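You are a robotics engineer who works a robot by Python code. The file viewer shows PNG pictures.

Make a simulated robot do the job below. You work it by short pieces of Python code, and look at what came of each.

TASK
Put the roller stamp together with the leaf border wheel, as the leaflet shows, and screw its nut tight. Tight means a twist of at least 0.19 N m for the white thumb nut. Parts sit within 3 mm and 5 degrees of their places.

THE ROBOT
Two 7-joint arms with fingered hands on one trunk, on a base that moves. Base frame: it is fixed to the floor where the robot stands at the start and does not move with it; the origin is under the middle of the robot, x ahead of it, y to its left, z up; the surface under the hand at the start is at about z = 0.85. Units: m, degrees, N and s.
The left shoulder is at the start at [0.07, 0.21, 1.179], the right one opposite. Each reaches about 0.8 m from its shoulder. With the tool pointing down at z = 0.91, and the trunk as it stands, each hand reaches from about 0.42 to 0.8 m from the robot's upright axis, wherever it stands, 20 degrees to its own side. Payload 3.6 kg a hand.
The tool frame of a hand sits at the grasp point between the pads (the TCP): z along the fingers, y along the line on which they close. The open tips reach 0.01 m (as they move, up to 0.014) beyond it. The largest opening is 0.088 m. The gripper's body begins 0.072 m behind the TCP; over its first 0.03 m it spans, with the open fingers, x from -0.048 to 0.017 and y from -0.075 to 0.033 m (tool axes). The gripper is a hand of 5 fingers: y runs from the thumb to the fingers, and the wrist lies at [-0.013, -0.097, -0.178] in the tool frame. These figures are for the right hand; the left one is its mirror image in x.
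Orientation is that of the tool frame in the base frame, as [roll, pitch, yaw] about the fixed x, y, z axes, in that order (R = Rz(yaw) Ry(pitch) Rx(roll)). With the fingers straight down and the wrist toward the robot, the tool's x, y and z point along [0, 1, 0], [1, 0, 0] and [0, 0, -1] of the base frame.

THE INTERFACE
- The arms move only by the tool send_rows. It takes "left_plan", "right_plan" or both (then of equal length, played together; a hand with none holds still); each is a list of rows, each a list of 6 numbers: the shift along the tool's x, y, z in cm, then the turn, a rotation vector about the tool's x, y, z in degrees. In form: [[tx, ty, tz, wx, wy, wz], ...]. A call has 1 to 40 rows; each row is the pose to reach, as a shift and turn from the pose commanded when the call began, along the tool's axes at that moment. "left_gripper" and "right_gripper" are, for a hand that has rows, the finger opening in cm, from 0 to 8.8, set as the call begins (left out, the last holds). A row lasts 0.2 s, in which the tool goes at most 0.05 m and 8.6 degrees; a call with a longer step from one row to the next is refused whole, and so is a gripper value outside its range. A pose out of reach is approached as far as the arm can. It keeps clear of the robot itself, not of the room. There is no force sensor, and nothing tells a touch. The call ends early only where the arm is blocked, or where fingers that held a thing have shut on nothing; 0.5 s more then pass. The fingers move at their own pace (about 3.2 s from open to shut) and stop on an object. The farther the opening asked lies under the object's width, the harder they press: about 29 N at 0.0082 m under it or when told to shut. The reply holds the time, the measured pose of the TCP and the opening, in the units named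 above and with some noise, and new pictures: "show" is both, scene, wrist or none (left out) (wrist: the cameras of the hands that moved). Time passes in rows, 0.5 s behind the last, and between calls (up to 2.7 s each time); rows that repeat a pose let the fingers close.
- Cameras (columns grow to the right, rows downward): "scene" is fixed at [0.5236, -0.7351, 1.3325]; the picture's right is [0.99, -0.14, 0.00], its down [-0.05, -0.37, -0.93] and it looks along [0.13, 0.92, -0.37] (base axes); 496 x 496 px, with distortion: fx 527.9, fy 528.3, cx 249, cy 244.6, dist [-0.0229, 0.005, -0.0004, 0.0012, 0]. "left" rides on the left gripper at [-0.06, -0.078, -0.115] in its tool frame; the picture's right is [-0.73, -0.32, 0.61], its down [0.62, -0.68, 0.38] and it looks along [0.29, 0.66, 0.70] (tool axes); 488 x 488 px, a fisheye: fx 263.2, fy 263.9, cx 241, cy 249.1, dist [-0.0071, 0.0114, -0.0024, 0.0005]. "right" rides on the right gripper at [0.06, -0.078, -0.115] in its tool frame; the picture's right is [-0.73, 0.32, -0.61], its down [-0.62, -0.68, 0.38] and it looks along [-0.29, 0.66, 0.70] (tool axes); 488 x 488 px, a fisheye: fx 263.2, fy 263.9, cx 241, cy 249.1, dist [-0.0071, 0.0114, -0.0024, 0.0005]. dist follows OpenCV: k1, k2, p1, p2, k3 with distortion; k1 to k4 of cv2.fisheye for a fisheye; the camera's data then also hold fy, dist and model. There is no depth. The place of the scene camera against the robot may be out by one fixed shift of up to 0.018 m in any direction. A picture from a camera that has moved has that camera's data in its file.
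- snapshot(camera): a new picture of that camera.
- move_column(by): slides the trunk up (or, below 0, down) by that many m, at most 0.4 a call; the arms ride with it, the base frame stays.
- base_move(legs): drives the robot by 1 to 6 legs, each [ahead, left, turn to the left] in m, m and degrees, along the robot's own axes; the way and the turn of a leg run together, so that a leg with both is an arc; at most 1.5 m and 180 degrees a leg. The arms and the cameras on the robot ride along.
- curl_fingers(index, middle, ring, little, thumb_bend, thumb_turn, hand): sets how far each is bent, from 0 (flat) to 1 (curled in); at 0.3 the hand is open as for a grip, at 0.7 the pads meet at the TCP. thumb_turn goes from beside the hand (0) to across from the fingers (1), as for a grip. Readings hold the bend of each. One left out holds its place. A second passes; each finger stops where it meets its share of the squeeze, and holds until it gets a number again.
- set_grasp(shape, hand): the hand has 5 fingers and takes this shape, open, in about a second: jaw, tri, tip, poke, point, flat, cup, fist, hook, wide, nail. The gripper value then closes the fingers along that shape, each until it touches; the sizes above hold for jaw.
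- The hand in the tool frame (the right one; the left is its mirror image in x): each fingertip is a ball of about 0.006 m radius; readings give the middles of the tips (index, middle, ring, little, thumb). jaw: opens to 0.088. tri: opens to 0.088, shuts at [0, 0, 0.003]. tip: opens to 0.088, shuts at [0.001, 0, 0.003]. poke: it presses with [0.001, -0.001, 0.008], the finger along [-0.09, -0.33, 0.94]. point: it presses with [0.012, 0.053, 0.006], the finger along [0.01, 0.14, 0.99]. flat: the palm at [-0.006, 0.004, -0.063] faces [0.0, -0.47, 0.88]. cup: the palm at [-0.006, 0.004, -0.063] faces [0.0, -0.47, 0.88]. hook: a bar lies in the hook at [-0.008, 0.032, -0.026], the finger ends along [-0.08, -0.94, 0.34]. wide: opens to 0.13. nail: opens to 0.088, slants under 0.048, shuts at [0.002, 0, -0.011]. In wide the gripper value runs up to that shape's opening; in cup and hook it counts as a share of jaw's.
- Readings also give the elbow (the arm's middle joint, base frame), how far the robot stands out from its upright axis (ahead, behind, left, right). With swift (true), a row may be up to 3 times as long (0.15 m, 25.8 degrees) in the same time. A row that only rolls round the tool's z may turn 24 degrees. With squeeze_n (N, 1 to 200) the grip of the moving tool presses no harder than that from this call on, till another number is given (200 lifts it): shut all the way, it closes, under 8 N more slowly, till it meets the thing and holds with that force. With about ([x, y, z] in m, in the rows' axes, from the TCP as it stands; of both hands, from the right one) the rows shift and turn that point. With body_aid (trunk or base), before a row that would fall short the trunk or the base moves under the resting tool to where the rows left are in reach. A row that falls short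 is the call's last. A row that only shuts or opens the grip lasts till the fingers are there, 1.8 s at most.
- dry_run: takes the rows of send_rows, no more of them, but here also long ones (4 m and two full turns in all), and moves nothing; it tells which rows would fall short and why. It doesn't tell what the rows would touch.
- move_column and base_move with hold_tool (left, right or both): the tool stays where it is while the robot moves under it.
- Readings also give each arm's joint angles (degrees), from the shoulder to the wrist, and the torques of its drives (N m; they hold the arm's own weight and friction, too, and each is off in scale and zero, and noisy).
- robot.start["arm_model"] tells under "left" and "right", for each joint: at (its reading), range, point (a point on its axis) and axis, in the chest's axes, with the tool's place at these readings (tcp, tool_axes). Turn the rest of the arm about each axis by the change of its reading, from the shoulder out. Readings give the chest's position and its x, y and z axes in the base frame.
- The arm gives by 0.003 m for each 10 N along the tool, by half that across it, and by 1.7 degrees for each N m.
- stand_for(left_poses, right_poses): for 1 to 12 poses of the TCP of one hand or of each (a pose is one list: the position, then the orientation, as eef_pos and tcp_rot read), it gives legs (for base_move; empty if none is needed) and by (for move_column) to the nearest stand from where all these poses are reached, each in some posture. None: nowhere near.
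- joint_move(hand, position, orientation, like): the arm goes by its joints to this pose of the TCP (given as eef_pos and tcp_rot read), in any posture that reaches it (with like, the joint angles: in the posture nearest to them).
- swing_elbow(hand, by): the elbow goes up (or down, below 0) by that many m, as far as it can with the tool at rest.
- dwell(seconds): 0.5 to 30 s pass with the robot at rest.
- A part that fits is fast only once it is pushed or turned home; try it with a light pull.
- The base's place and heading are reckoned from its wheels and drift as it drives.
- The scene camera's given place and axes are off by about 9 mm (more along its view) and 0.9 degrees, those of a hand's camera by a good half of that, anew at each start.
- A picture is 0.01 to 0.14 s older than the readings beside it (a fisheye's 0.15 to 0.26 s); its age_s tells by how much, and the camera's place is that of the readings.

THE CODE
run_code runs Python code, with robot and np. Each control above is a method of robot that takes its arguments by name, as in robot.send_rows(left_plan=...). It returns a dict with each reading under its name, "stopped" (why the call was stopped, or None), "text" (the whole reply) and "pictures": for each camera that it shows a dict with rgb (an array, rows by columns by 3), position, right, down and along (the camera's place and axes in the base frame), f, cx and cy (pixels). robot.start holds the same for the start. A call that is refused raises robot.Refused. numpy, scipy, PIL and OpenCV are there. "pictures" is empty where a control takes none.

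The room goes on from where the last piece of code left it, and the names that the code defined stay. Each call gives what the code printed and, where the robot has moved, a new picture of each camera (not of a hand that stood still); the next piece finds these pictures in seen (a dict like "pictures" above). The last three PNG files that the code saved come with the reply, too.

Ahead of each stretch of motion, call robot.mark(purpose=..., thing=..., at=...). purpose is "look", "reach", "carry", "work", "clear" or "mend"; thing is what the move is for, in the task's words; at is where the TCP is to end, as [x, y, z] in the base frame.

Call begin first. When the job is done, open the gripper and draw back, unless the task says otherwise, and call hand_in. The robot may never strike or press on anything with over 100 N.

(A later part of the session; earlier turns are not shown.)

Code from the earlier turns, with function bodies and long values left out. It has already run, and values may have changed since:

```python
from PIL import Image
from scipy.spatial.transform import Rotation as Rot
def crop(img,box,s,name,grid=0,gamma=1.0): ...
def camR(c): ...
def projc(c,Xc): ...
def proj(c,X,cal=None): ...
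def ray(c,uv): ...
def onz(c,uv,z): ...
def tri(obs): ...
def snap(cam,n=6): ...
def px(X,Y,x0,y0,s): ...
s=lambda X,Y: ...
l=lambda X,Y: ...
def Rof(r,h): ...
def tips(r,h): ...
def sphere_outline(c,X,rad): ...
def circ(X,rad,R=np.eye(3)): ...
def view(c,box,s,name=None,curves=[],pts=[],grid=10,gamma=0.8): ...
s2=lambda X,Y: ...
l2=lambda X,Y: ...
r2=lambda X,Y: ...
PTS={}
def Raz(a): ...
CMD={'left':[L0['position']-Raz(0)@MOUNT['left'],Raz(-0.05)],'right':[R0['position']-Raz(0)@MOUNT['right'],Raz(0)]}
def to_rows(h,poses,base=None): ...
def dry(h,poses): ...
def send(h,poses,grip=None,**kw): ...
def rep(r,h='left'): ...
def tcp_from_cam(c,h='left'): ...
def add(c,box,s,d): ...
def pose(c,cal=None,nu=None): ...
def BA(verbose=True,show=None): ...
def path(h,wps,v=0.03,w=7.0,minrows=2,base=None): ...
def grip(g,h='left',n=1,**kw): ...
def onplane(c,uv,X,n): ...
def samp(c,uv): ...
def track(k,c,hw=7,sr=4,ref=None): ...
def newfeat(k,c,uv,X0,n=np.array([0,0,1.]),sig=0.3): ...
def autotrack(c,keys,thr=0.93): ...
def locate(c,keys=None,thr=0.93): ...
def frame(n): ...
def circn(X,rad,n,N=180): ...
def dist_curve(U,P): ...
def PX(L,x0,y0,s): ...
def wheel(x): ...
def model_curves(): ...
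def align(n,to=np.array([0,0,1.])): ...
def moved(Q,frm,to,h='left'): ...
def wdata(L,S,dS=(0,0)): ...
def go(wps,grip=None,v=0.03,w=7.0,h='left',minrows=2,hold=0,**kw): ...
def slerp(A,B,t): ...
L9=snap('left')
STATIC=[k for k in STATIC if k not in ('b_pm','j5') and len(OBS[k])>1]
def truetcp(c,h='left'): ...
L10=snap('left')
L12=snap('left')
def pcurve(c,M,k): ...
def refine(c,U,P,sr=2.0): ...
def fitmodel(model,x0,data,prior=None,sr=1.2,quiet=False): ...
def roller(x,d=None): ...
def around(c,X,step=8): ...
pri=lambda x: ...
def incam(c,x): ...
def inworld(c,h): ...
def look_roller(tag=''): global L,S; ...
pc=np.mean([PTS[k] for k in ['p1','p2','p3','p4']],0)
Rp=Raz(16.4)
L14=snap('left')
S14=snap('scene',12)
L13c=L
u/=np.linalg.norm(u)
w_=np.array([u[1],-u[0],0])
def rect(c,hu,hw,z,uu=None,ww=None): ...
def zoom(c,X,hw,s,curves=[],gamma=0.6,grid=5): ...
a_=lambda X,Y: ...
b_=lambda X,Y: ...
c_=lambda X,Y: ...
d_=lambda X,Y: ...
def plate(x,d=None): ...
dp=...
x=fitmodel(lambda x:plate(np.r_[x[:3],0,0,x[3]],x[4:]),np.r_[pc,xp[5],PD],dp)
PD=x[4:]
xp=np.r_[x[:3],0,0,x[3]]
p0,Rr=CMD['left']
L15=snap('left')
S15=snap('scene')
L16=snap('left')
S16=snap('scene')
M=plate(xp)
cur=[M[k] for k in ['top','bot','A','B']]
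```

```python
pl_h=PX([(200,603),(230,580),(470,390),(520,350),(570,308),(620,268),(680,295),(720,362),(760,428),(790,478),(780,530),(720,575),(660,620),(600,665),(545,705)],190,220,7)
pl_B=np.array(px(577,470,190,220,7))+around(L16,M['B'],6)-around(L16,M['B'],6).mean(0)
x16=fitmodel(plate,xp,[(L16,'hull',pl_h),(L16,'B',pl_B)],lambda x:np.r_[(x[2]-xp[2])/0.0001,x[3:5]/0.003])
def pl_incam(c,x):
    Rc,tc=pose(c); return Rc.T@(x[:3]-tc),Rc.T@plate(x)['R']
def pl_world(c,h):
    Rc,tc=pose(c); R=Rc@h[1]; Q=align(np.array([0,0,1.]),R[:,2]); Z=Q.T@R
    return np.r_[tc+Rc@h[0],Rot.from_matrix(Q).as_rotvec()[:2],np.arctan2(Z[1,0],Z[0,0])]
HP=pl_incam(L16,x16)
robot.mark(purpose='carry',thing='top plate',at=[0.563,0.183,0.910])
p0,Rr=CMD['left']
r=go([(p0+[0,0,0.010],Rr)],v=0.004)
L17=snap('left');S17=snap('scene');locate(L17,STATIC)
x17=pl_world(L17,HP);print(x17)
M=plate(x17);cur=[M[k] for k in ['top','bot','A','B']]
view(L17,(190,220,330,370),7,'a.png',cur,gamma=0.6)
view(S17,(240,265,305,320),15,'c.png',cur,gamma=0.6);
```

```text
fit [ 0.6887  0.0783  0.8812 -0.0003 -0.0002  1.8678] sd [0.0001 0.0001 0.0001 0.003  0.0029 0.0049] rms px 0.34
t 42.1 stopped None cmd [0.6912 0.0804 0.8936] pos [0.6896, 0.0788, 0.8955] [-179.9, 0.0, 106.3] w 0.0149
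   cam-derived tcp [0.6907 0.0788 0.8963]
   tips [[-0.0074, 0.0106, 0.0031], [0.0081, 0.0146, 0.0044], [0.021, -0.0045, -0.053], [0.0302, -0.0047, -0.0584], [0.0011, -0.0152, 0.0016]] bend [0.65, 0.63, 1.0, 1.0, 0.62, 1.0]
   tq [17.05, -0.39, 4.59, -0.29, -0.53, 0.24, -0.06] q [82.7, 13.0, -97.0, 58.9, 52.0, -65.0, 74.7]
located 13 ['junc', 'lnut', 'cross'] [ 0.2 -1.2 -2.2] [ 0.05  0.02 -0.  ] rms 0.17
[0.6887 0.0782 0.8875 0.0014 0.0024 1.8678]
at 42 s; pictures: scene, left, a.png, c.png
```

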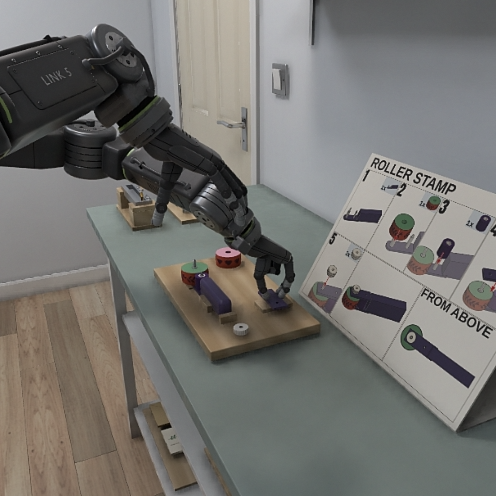

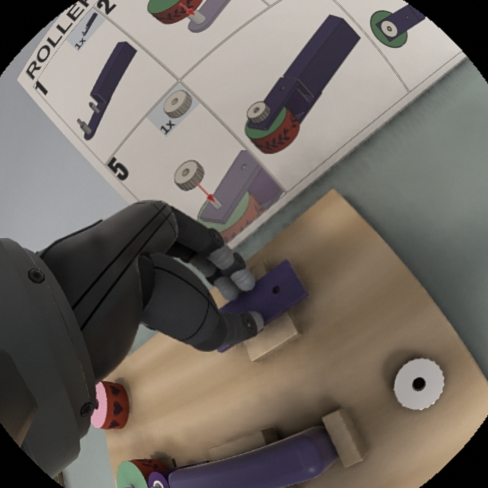

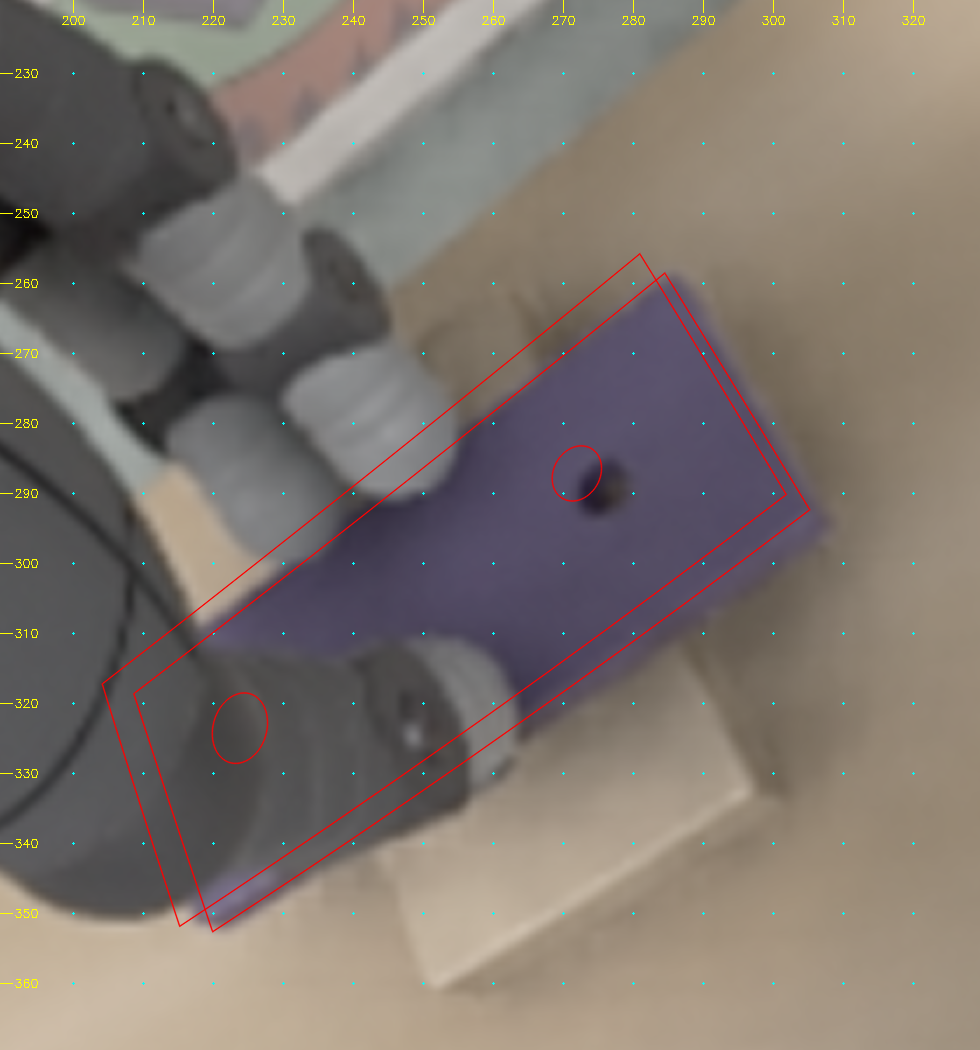

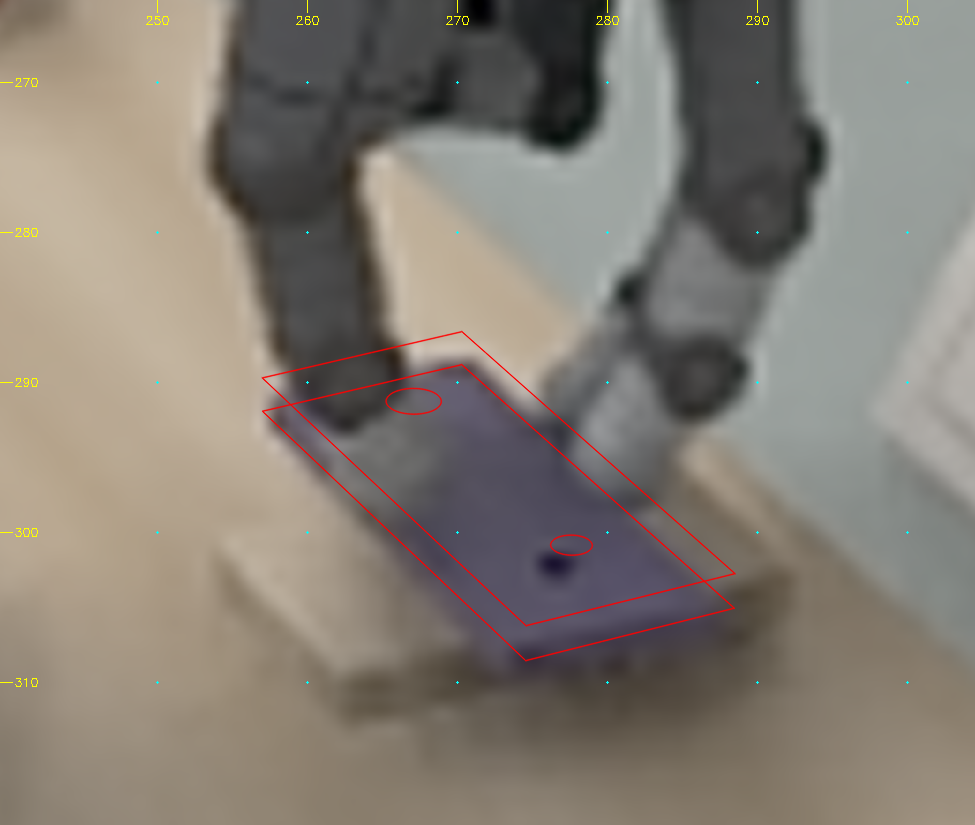

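```python
pl_h=PX([(205,625),(250,588),(480,415),(540,368),(590,328),(640,288),(710,312),(750,380),(790,450),(815,495),(800,555),(740,596),(680,638),(620,678),(550,722),(330,862),(260,908)],190,220,7)
pl_B=np.array(px(604,488,190,220,7))+around(L17,M['B'],6)-around(L17,M['B'],6).mean(0)
sB=np.array(px(556,564,240,265,15))+around(S17,M['B'],6)-around(S17,M['B'],6).mean(0)
sh=PX([(430,361),(460,356),(490,375),(520,402),(660,530),(700,570),(270,430),(310,472),(350,513),(400,565),(450,620),(490,657),(560,665),(620,652),(680,640)],240,265,15)
xh=fitmodel(plate,x17-[0,0,0.004,0,0,0],[(L17,'hull',pl_h),(L17,'B',pl_B)])
xs=fitmodel(plate,xh,[(L17,'hull',pl_h),(L17,'B',pl_B),(S17,'hull',sh),(S17,'B',sB)])
M=plate(xs);cur=[M[k] for k in ['top','bot','A','B']]
p,R=truetcp(L17);T=p+np.array(r['left_fingertips'])@R.T;print(p,(T[[0,1,4]]-xs[:3])@M['R'])
view(L17,(190,220,330,370),7,'a.png',cur,gamma=0.6)
view(S17,(240,265,305,320),15,'c.png',cur,gamma=0.6);
view(S17,(240,265,305,320),15,'b.png',[],gamma=0.6,grid=0);
```

```text
fit [0.6891 0.0784 0.8832 0.0137 0.0072 1.8455] sd [0.0006 0.0005 0.0012 0.0164 0.0256 0.0111] rms px 0.3
fit [ 0.688   0.0772  0.8855 -0.0189  0.0305  1.8282] sd [0.0002 0.0002 0.0003 0.0089 0.0123 0.0065] rms px 0.4
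[0.6907 0.0776 0.894 ] [[-0.0074 -0.0133  0.0057]
 [ 0.0082 -0.0169  0.0047]
 [ 0.0004  0.0128  0.0065]]
at 42 s; pictures: a.png, c.png, b.png
```

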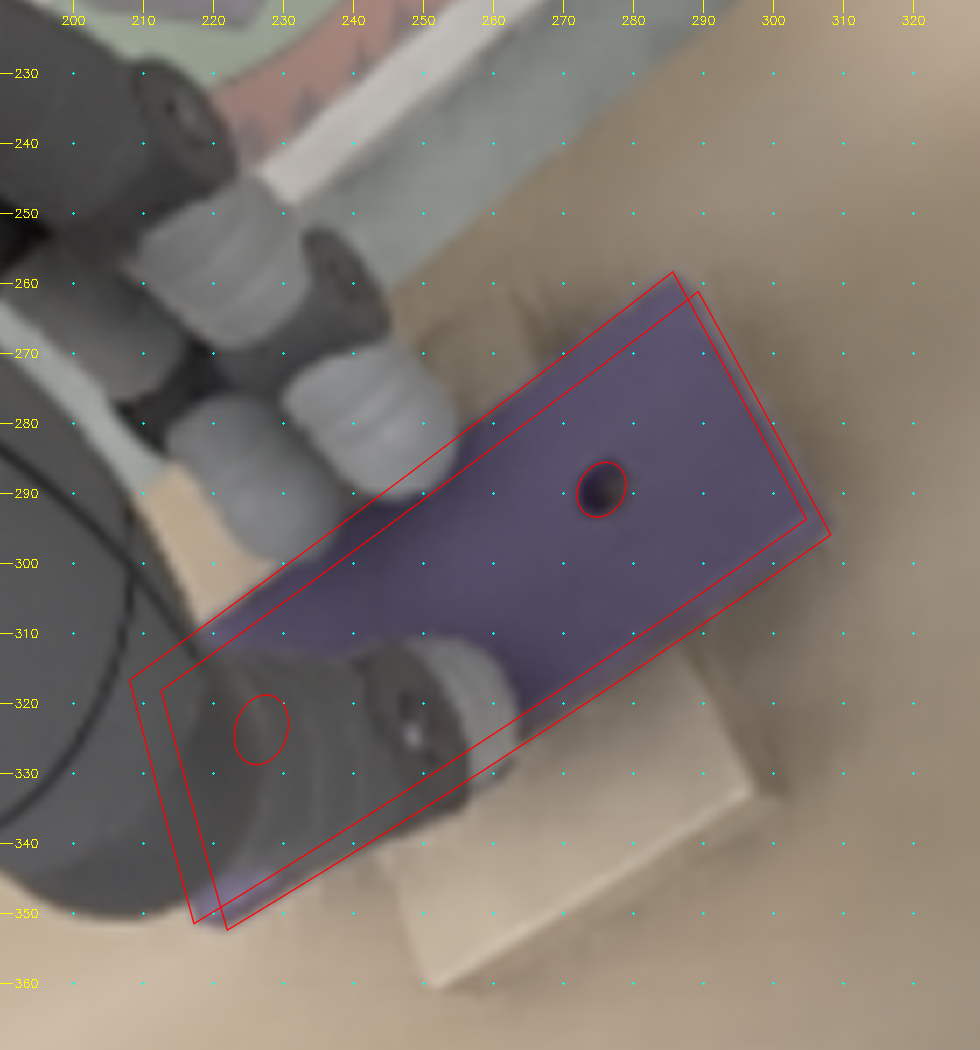

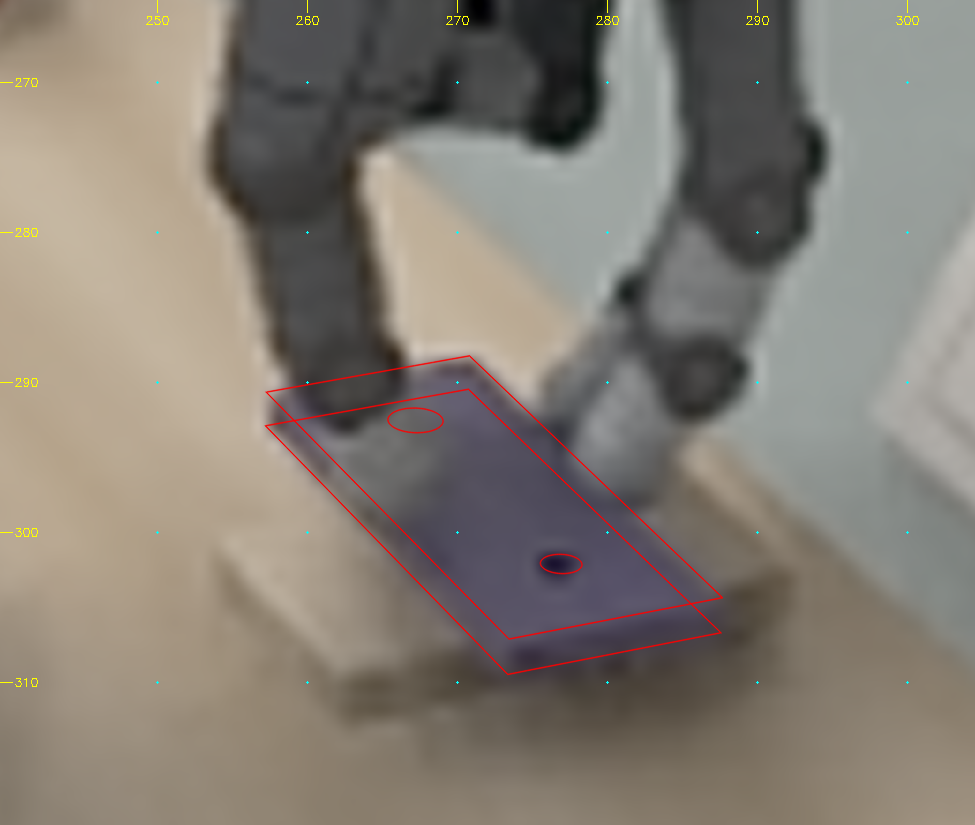

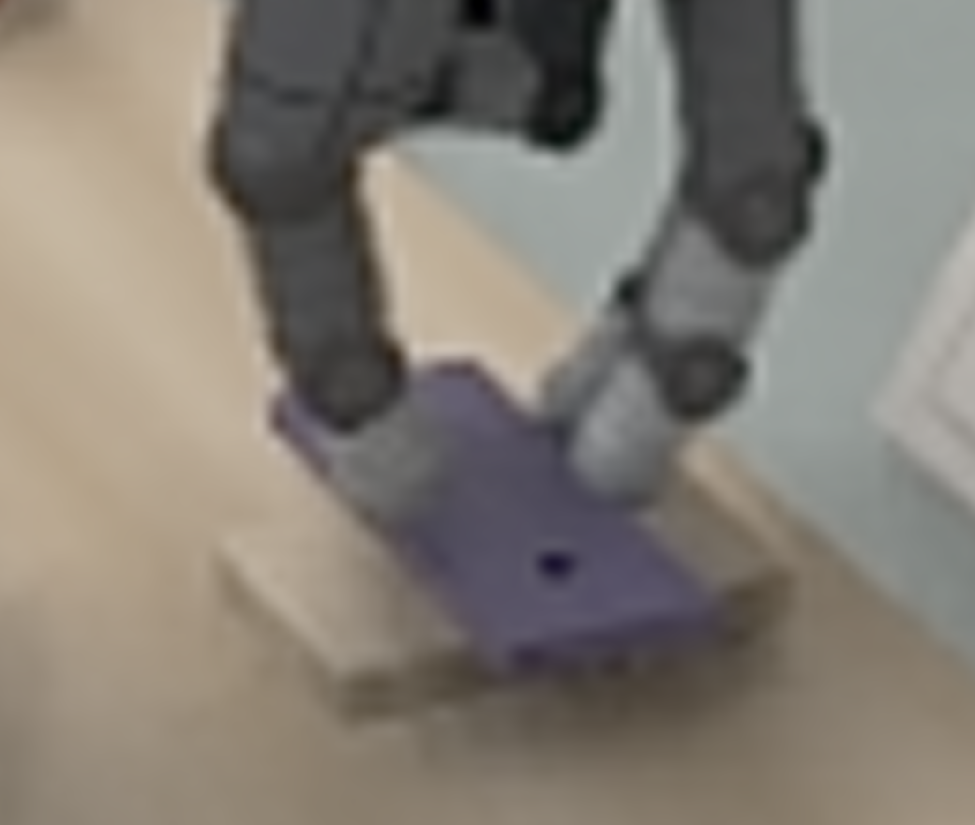

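```python
HP=pl_incam(L17,xs)
p0,Rr=CMD['left']
r=go([(p0+[0,0,0.005],Rr)],v=0.002)
L18=snap('left');S18=snap('scene');locate(L18,STATIC)
x18=pl_world(L18,HP);print(x18)
M=plate(x18);cur=[M[k] for k in ['top','bot','A','B']]
view(L18,(190,220,330,370),7,'a.png',cur,gamma=0.6)
crop((L18['rgb']-L17['rgb'])*3+128,(190,220,330,370),7,'b.png')
view(S18,(240,265,305,320),15,'c.png',cur,gamma=0.6);
```

```text
t 43.1 stopped None cmd [0.6912 0.0804 0.8986] pos [0.6909, 0.0788, 0.9013] [-179.9, 0.0, 106.3] w 0.015
   cam-derived tcp [0.6902 0.0798 0.9011]
   tips [[-0.0054, 0.0074, 0.0007], [0.0075, 0.0153, 0.0042], [0.0209, -0.0033, -0.0552], [0.0309, -0.0048, -0.0591], [-0.0006, -0.0149, 0.0012]] bend [0.7, 0.62, 1.0, 1.0, 0.63, 1.0]
   tq [17.27, -0.28, 4.75, 0.05, -0.54, 0.15, 0.02] q [83.1, 13.2, -96.7, 59.3, 52.2, -65.5, 74.4]
located 13 ['junc', 'lnut', 'cross'] [ 1.4 -1.6 -2.5] [0.05 0.02 0.01] rms 0.17
[ 0.6889  0.0777  0.8901 -0.019   0.0291  1.8272]
at 43 s; pictures: scene, left, a.png, b.png, c.png
```

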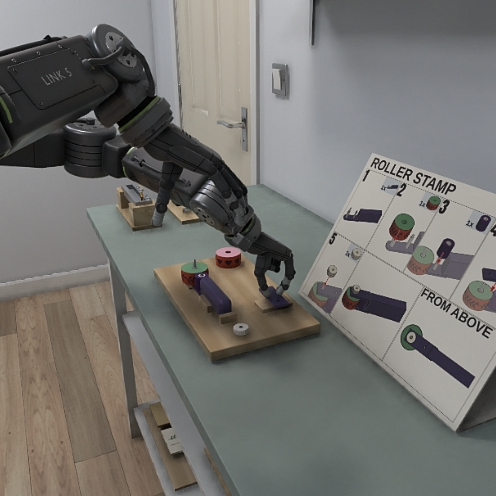

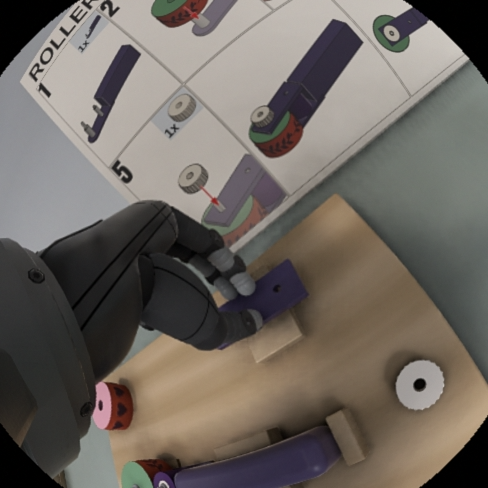

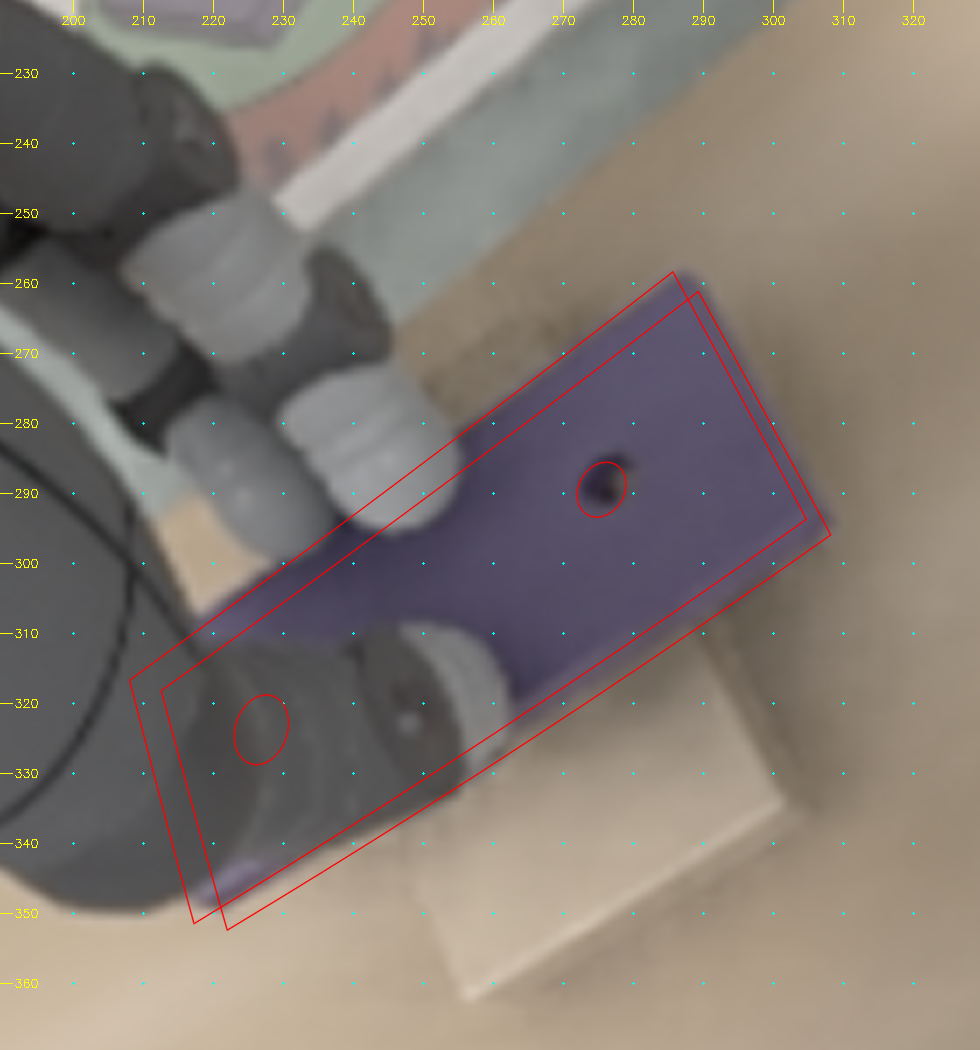

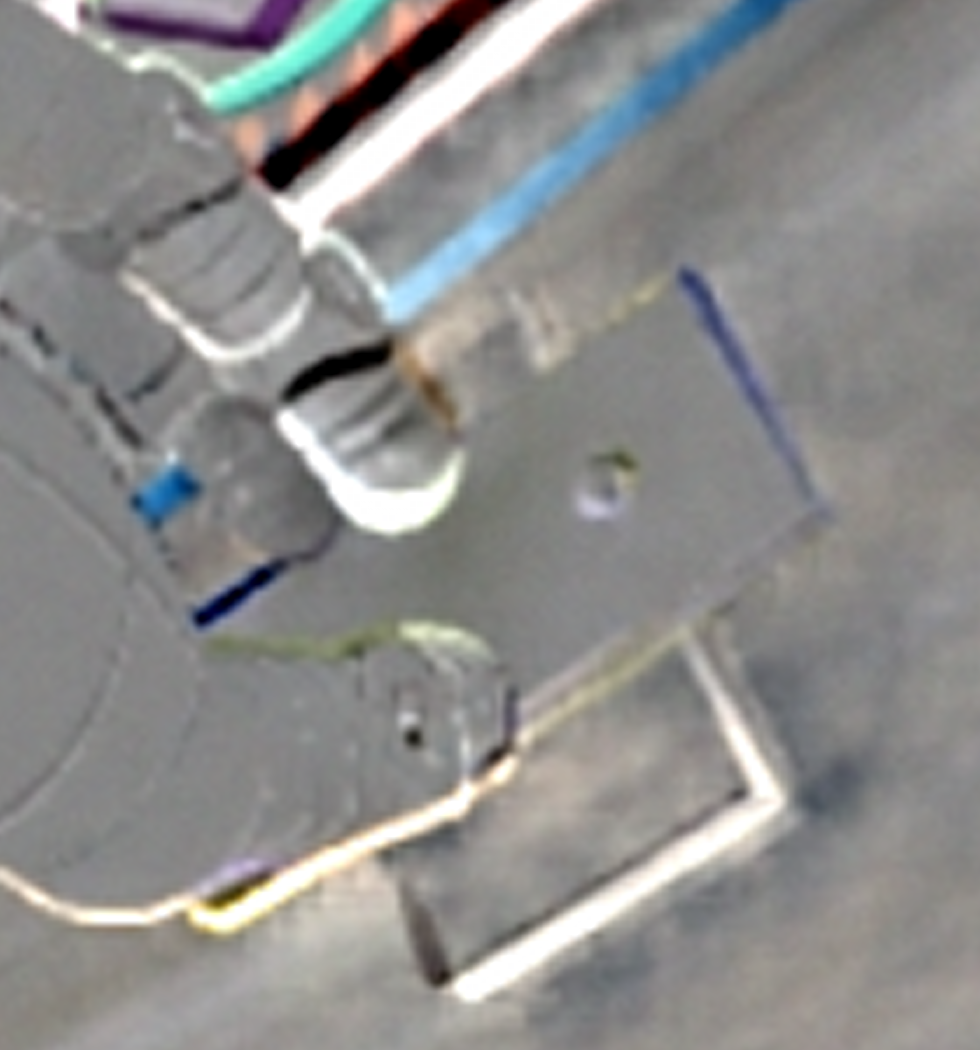

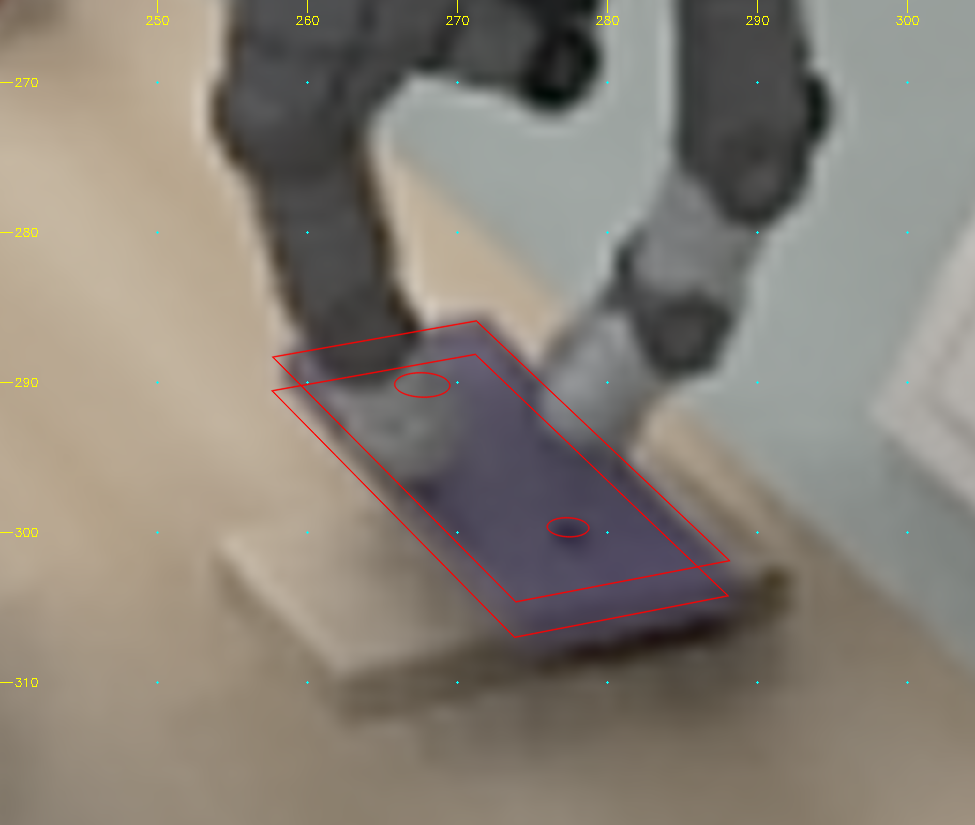

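```python
robot.mark(purpose='mend',thing='top plate',at=[0.69,0.078,0.885])
p0,Rr=CMD['left']
r=go([(p0+[0,0,-0.0075],Rr)],v=0.004,show='none')
p1=CMD['left'][0]
r=send('left',[(p1+[0,0,dz],Rr) for dz in [0.0003,0.0008,0.002,0.005,0.009,0.011]],grip=4.0,show='none')
r=robot.set_grasp(shape='nail',hand='left'); rep(r)
r=grip(3.8)
L19=snap('left');S19=snap('scene');locate(L19,STATIC)
p,R=truetcp(L19);T=p+np.array(r['left_fingertips'])@R.T;print(p,T)
M=plate(xp);cur=[M[k] for k in ['top','bot','A','B']]
view(L19,(190,220,330,370),7,'a.png',cur+[sphere_outline(L19,x,0.006) for x in T[[0,4]]],gamma=0.6)
view(S19,(240,255,305,320),15,'c.png',cur+[sphere_outline(S19,x,0.006) for x in T[[0,4]]],gamma=0.6);
```

```text
t 44.1 stopped None cmd [0.6912 0.0804 0.8911] pos [0.6909, 0.079, 0.892] [-179.8, 0.1, 106.5] w 0.015
   tips [[-0.0054, 0.0074, 0.0007], [0.0075, 0.0153, 0.0042], [0.0209, -0.0033, -0.0552], [0.0309, -0.0048, -0.0591], [-0.0006, -0.0149, 0.0012]] bend [0.7, 0.62, 1.0, 1.0, 0.63, 1.0]
   tq [15.59, -1.12, 4.37, -0.28, -0.43, 0.23, -0.08] q [82.3, 13.0, -96.8, 58.6, 51.7, -64.8, 74.6]
t 46.3 stopped None cmd [0.6912 0.0804 0.9021] pos [0.6906, 0.0788, 0.903] [-180.0, -0.1, 106.4] w 0.04
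   tips [[-0.0064, 0.0253, 0.0029], [0.0065, 0.0263, 0.0031], [0.021, -0.0059, -0.0463], [0.0301, -0.0066, -0.0522], [-0.0005, -0.0269, 0.0015]] bend [0.52, 0.52, 0.95, 0.96, 0.5, 1.0]
   tq [16.98, -0.36, 4.83, 0.16, -0.45, 0.15, -0.05] q [83.2, 13.3, -96.2, 59.5, 52.1, -65.9, 74.3]
t 47.2 stopped None cmd [0.6912 0.0804 0.9021] pos [0.6905, 0.0789, 0.903] [-179.9, 0.0, 106.5] w 0.0763
   tips [[-0.0008, 0.0487, 0.0018], [0.0073, -0.0023, -0.0379], [0.021, -0.0059, -0.0463], [0.0301, -0.0066, -0.0522], [0.0001, -0.0487, 0.001]] bend [0.32, 0.91, 0.95, 0.96, 0.34, 0.98]
   tq [16.46, -0.78, 4.77, -0.29, -0.54, 0.23, -0.04] q [83.2, 13.3, -96.2, 59.5, 52.1, -65.9, 74.2]
t 48.8 stopped None cmd [0.6912 0.0804 0.9021] pos [0.6905, 0.0788, 0.903] [-179.9, 0.0, 106.5] w 0.0386
   cam-derived tcp [0.6896 0.0794 0.9038]
   tips [[-0.0011, 0.0254, -0.0112], [0.007, -0.0031, -0.039], [0.0205, -0.0064, -0.0463], [0.0301, -0.0066, -0.0522], [-0.0002, -0.0251, -0.0119]] bend [0.61, 0.93, 0.95, 0.96, 0.41, 1.0]
   tq [16.65, -0.51, 4.57, -0.23, -0.53, 0.22, -0.03] q [83.2, 13.3, -96.2, 59.5, 52.1, -65.9, 74.2]
located 13 ['junc', 'lnut', 'cross', 'pink'] [ 1.3 -1.6 -1.4] [-0.    0.    0.07] rms 0.17
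[0.6907 0.0778 0.9023] [[0.7155 0.0839 0.9135]
 [0.6859 0.0836 0.9414]
 [0.679  0.0956 0.9487]
 [0.6761 0.1048 0.9546]
 [0.6667 0.0706 0.9143]]
at 49 s; pictures: scene, left, a.png, c.png
```

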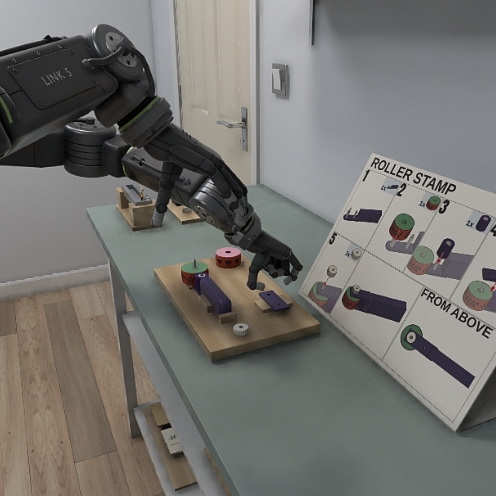

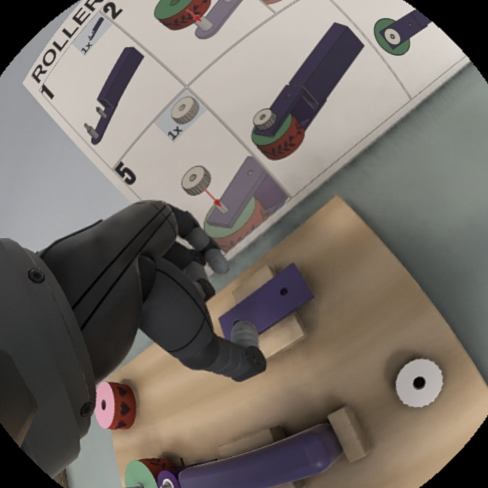

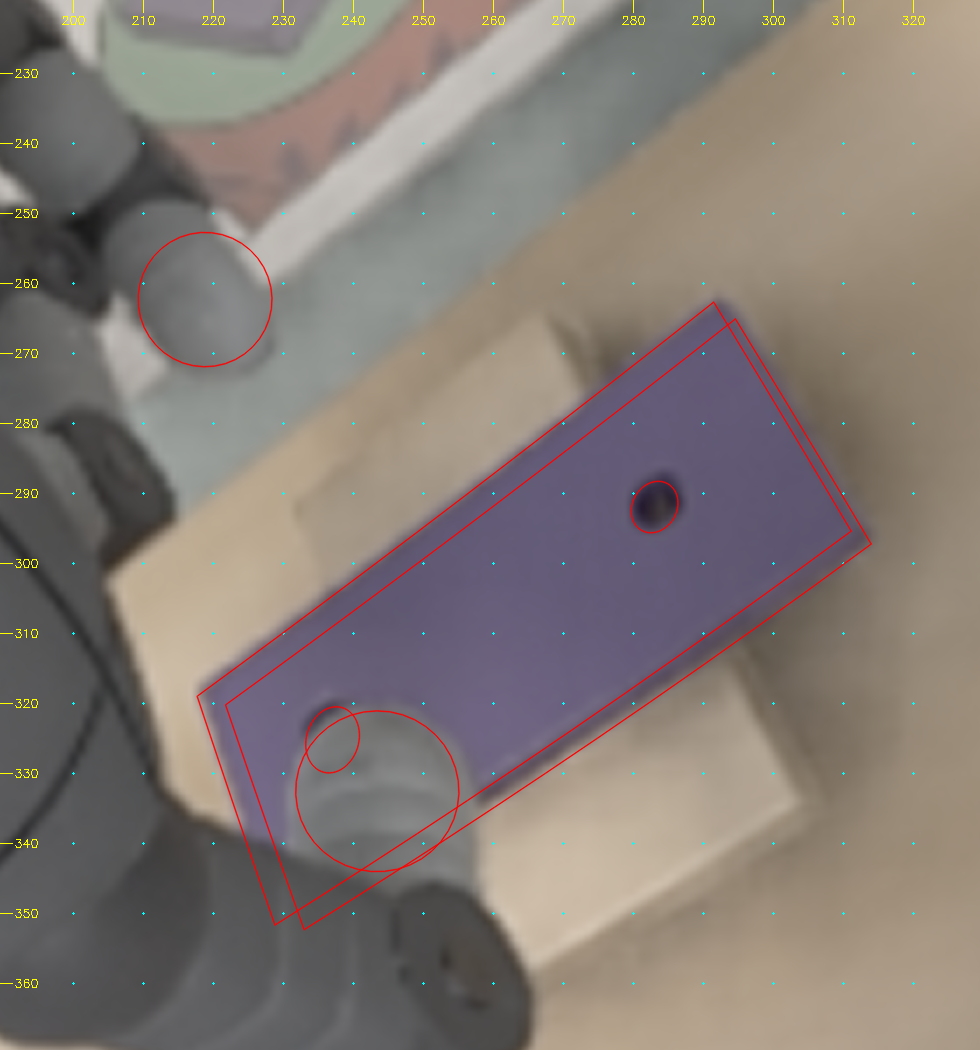

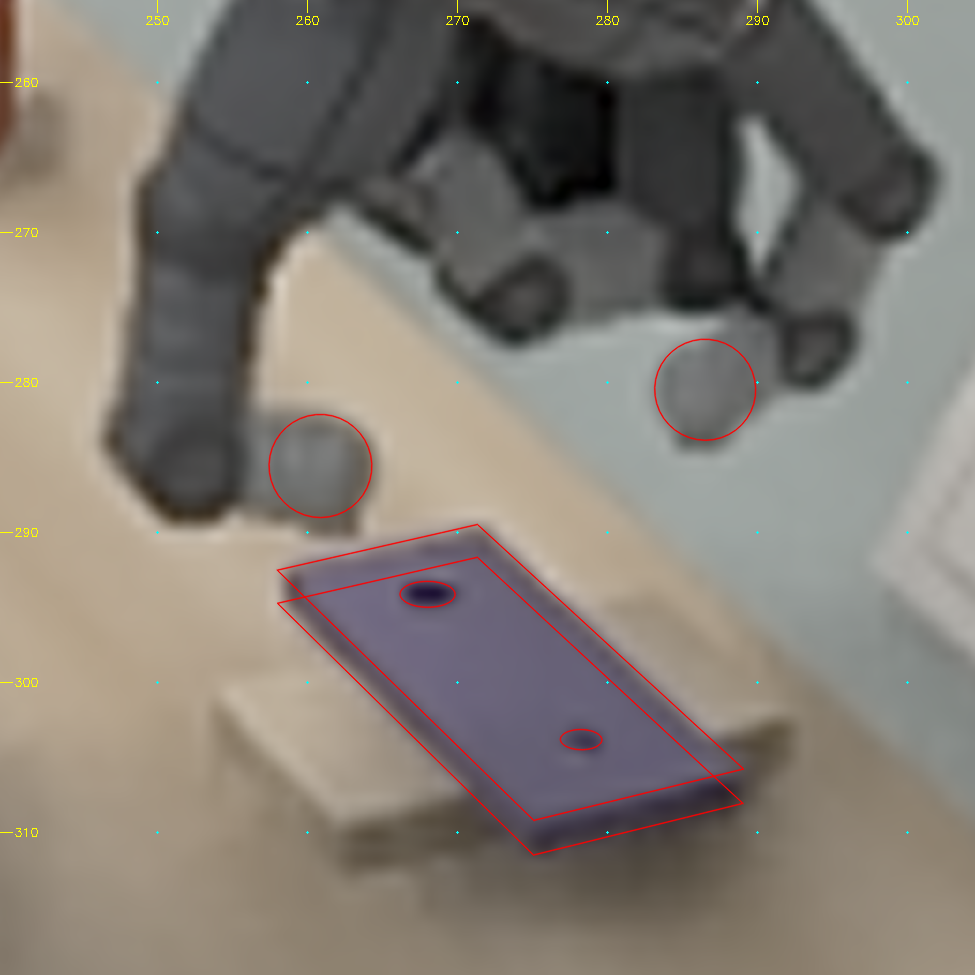

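```python
p0,Rr=CMD['left']
robot.mark(purpose='reach',thing='top plate',at=[0.6905,0.0788,0.871])
r=go([([p0[0]-0.0004,p0[1]+0.0008,0.8695],Rr)],v=0.011)
L20=snap('left');S20=snap('scene')
r=grip(0,squeeze_n=5)
L21=snap('left');S21=snap('scene');locate(L21,STATIC);locate(L20,STATIC)
p,R=truetcp(L21);T=p+np.array(r['left_fingertips'])@R.T;print(truetcp(L20)[0],p,T)
view(L21,(190,220,330,370),7,'a.png',cur+[sphere_outline(L21,x,0.006) for x in T[[0,4]]],gamma=0.6)
view(S20,(240,265,305,320),15,'b.png',[],gamma=0.6);
view(S21,(240,265,305,320),15,'c.png',cur,gamma=0.6);
```

```text
t 50.3 stopped None cmd [0.6908 0.0812 0.8695] pos [0.6908, 0.0814, 0.8723] [180.0, 0.0, 106.6] w 0.0393
   cam-derived tcp [0.6909 0.0814 0.8707]
   tips [[-0.0011, 0.0254, -0.0112], [0.007, -0.0031, -0.039], [0.0209, -0.0067, -0.0461], [0.0301, -0.0066, -0.0522], [-0.0002, -0.0251, -0.0119]] bend [0.61, 0.93, 0.95, 0.96, 0.41, 1.0]
   tq [12.87, -1.6, 3.21, 0.5, 0.16, 0.19, -0.02] q [80.0, 12.2, -96.6, 56.6, 49.7, -63.0, 74.9]
t 52.2 stopped None cmd [0.6908 0.0812 0.8695] pos [0.6904, 0.0812, 0.8722] [-179.9, 0.1, 106.6] w 0.0249
   cam-derived tcp [0.6906 0.0813 0.8707]
   tips [[-0.0022, 0.0174, -0.0114], [0.007, -0.0028, -0.0453], [0.0208, -0.006, -0.0511], [0.0304, -0.0073, -0.056], [-0.0019, -0.019, -0.0119]] bend [0.71, 0.97, 0.99, 1.0, 0.5, 1.0]
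   tq [12.88, -1.11, 3.05, 0.47, -0.06, 0.09, -0.03] q [79.9, 12.2, -96.6, 56.6, 49.9, -63.0, 74.8]
located 10 ['junc', 'cross'] [-0.2 -1.8  1.2] [-0.07 -0.04 -0.06] rms 0.15
located 10 ['junc', 'cross'] [-0.4 -1.9  1.3] [-0.07 -0.04 -0.05] rms 0.16
[0.6909 0.0794 0.8721] [0.6906 0.0792 0.8719] [[0.7079 0.082  0.8833]
 [0.6859 0.0852 0.9172]
 [0.679  0.0975 0.923 ]
 [0.675  0.1064 0.9279]
 [0.6729 0.0721 0.8838]]
at 52 s; pictures: scene, left, a.png, b.png, c.png
```

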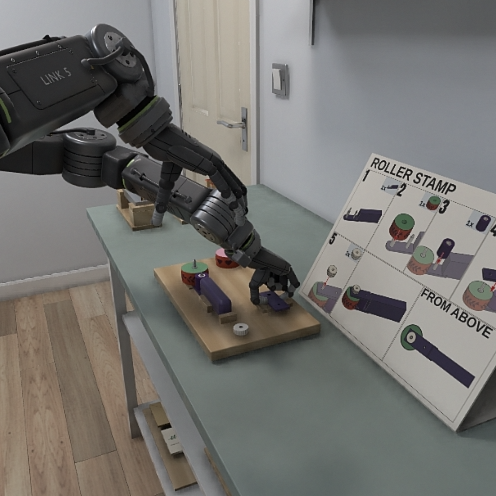

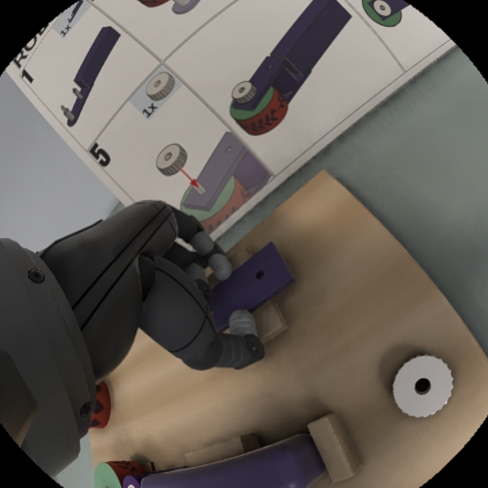

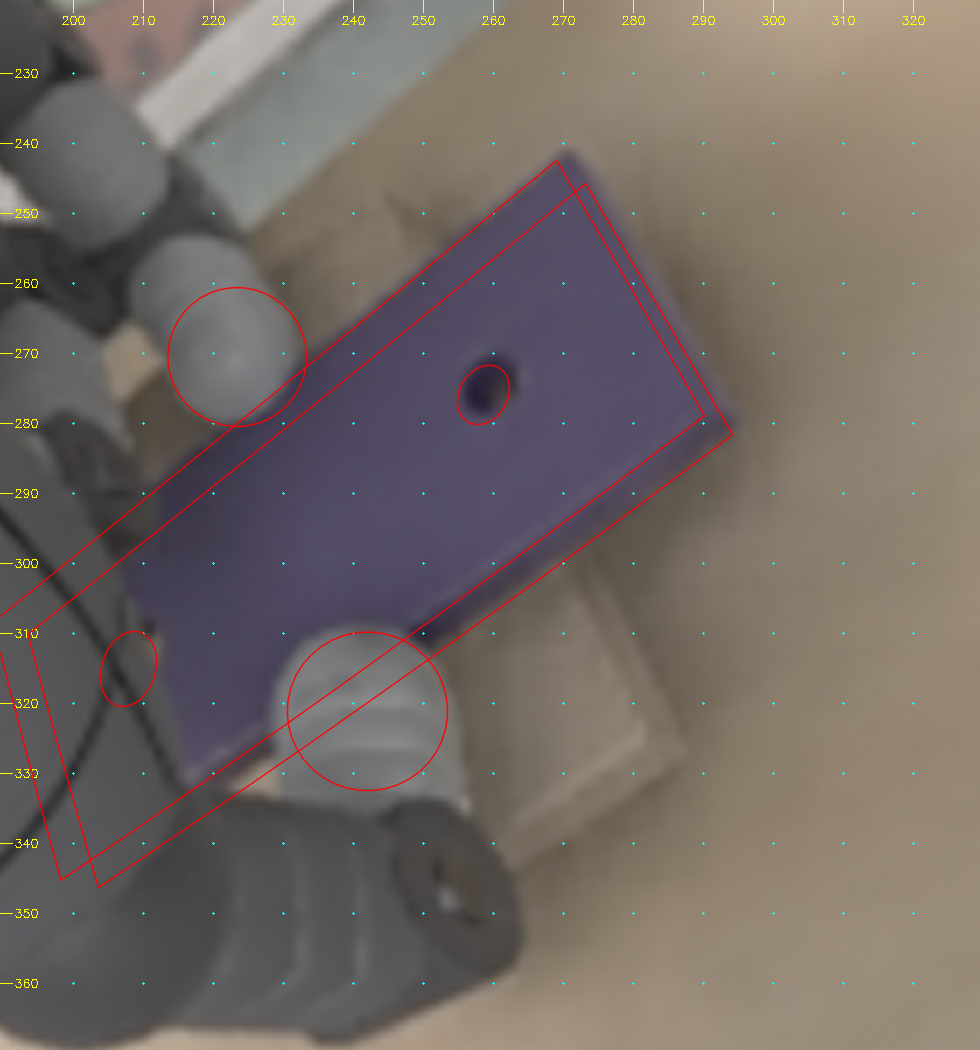

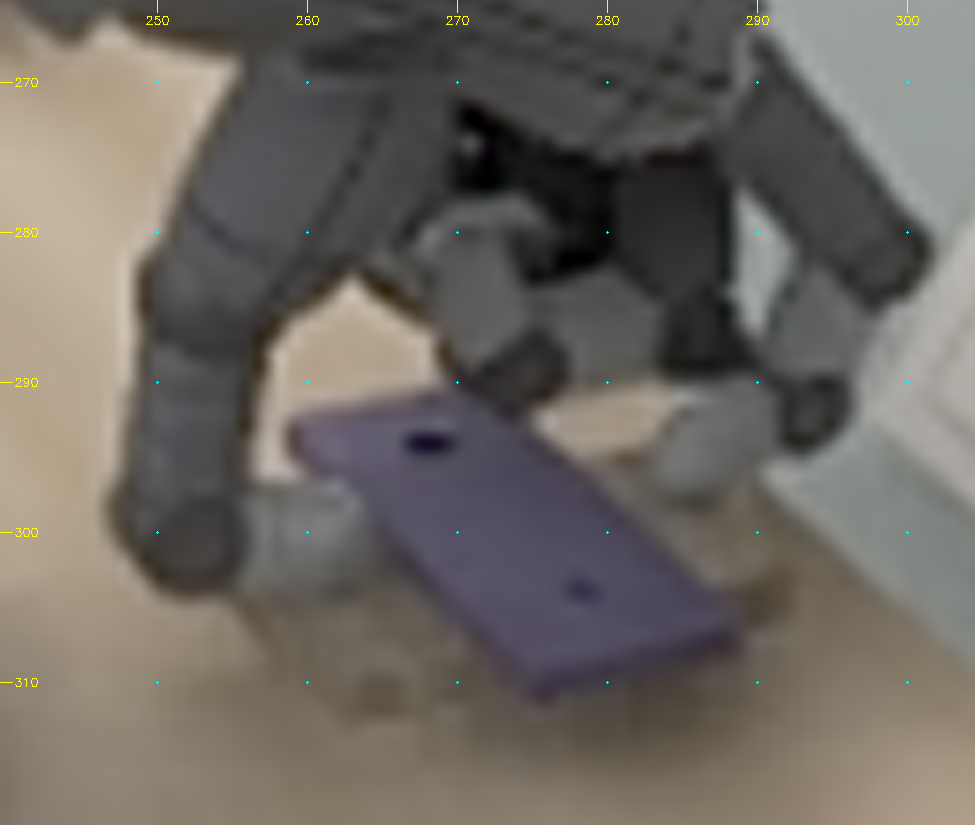

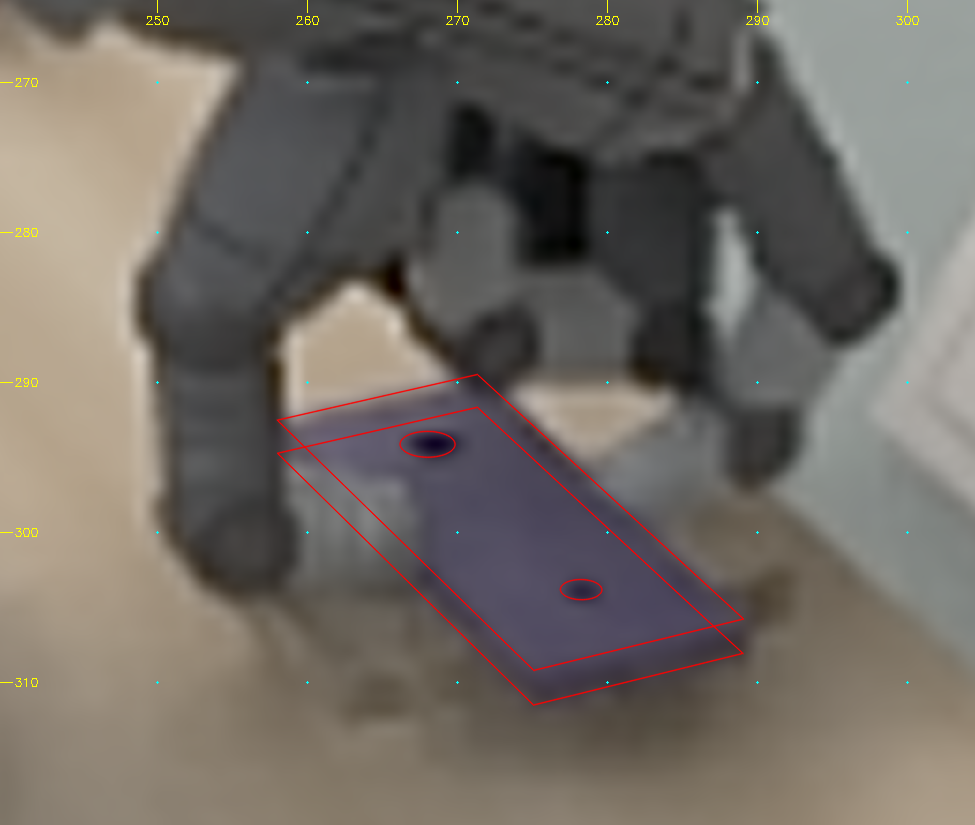

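```python
pl_h=PX([(170,478),(200,450),(340,330),(390,288),(440,246),(490,205),(540,165),(600,185),(630,236),(660,287),(700,352),(720,385),(705,452),(660,485),(610,523),(560,560),(510,596),(470,626),(260,765)],190,220,7)
M=plate(xp)
pl_B=np.array(px(491,385,190,220,7))+around(L21,M['B'],6)-around(L21,M['B'],6).mean(0)
x21=fitmodel(plate,xp,[(L21,'hull',pl_h),(L21,'B',pl_B)],lambda x:np.r_[(x[2]-xp[2])/0.0001,x[3:5]/0.003])
HP=pl_incam(L21,x21)
robot.mark(purpose='carry',thing='top plate',at=[0.562,0.183,0.895])
p0,Rr=CMD['left']
r=go([(p0+[0,0,0.012],Rr)],v=0.005)
L22=snap('left');S22=snap('scene');locate(L22,STATIC)
x22=pl_world(L22,HP);print(x22)
M=plate(x22);cur=[M[k] for k in ['top','bot','A','B']]
view(L22,(190,220,330,370),7,'a.png',cur,gamma=0.6)
crop((L22['rgb']-L21['rgb'])*3+128,(190,220,330,370),5,'b.png')
view(S22,(240,265,305,320),15,'c.png',cur,gamma=0.6);
```

```text
fit [0.6911 0.0781 0.8812 0.0004 0.0007 1.8431] sd [0.0001 0.0001 0.0001 0.003  0.0029 0.0051] rms px 0.31
t 53.1 stopped None cmd [0.6908 0.0812 0.8815] pos [0.6894, 0.0805, 0.8824] [-179.9, 0.0, 106.6] w 0.0238
   cam-derived tcp [0.69   0.0817 0.8813]
   tips [[-0.0022, 0.0174, -0.0114], [0.0068, -0.0021, -0.0478], [0.0206, -0.0051, -0.0536], [0.0306, -0.0055, -0.0579], [-0.0007, -0.0186, -0.011]] bend [0.71, 1.0, 1.0, 1.0, 0.5, 1.0]
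   tq [17.08, -1.24, 4.15, -0.37, -0.48, 0.27, -0.07] q [81.5, 12.7, -97.7, 57.9, 51.3, -63.5, 75.2]
located 11 ['junc', 'lnut', 'cross'] [ 0.6 -2.4 -2.6] [ 0.02  0.02 -0.04] rms 0.17
[0.691  0.0781 0.8879 0.0012 0.0035 1.8437]
at 53 s; pictures: scene, left, a.png, b.png, c.png
```

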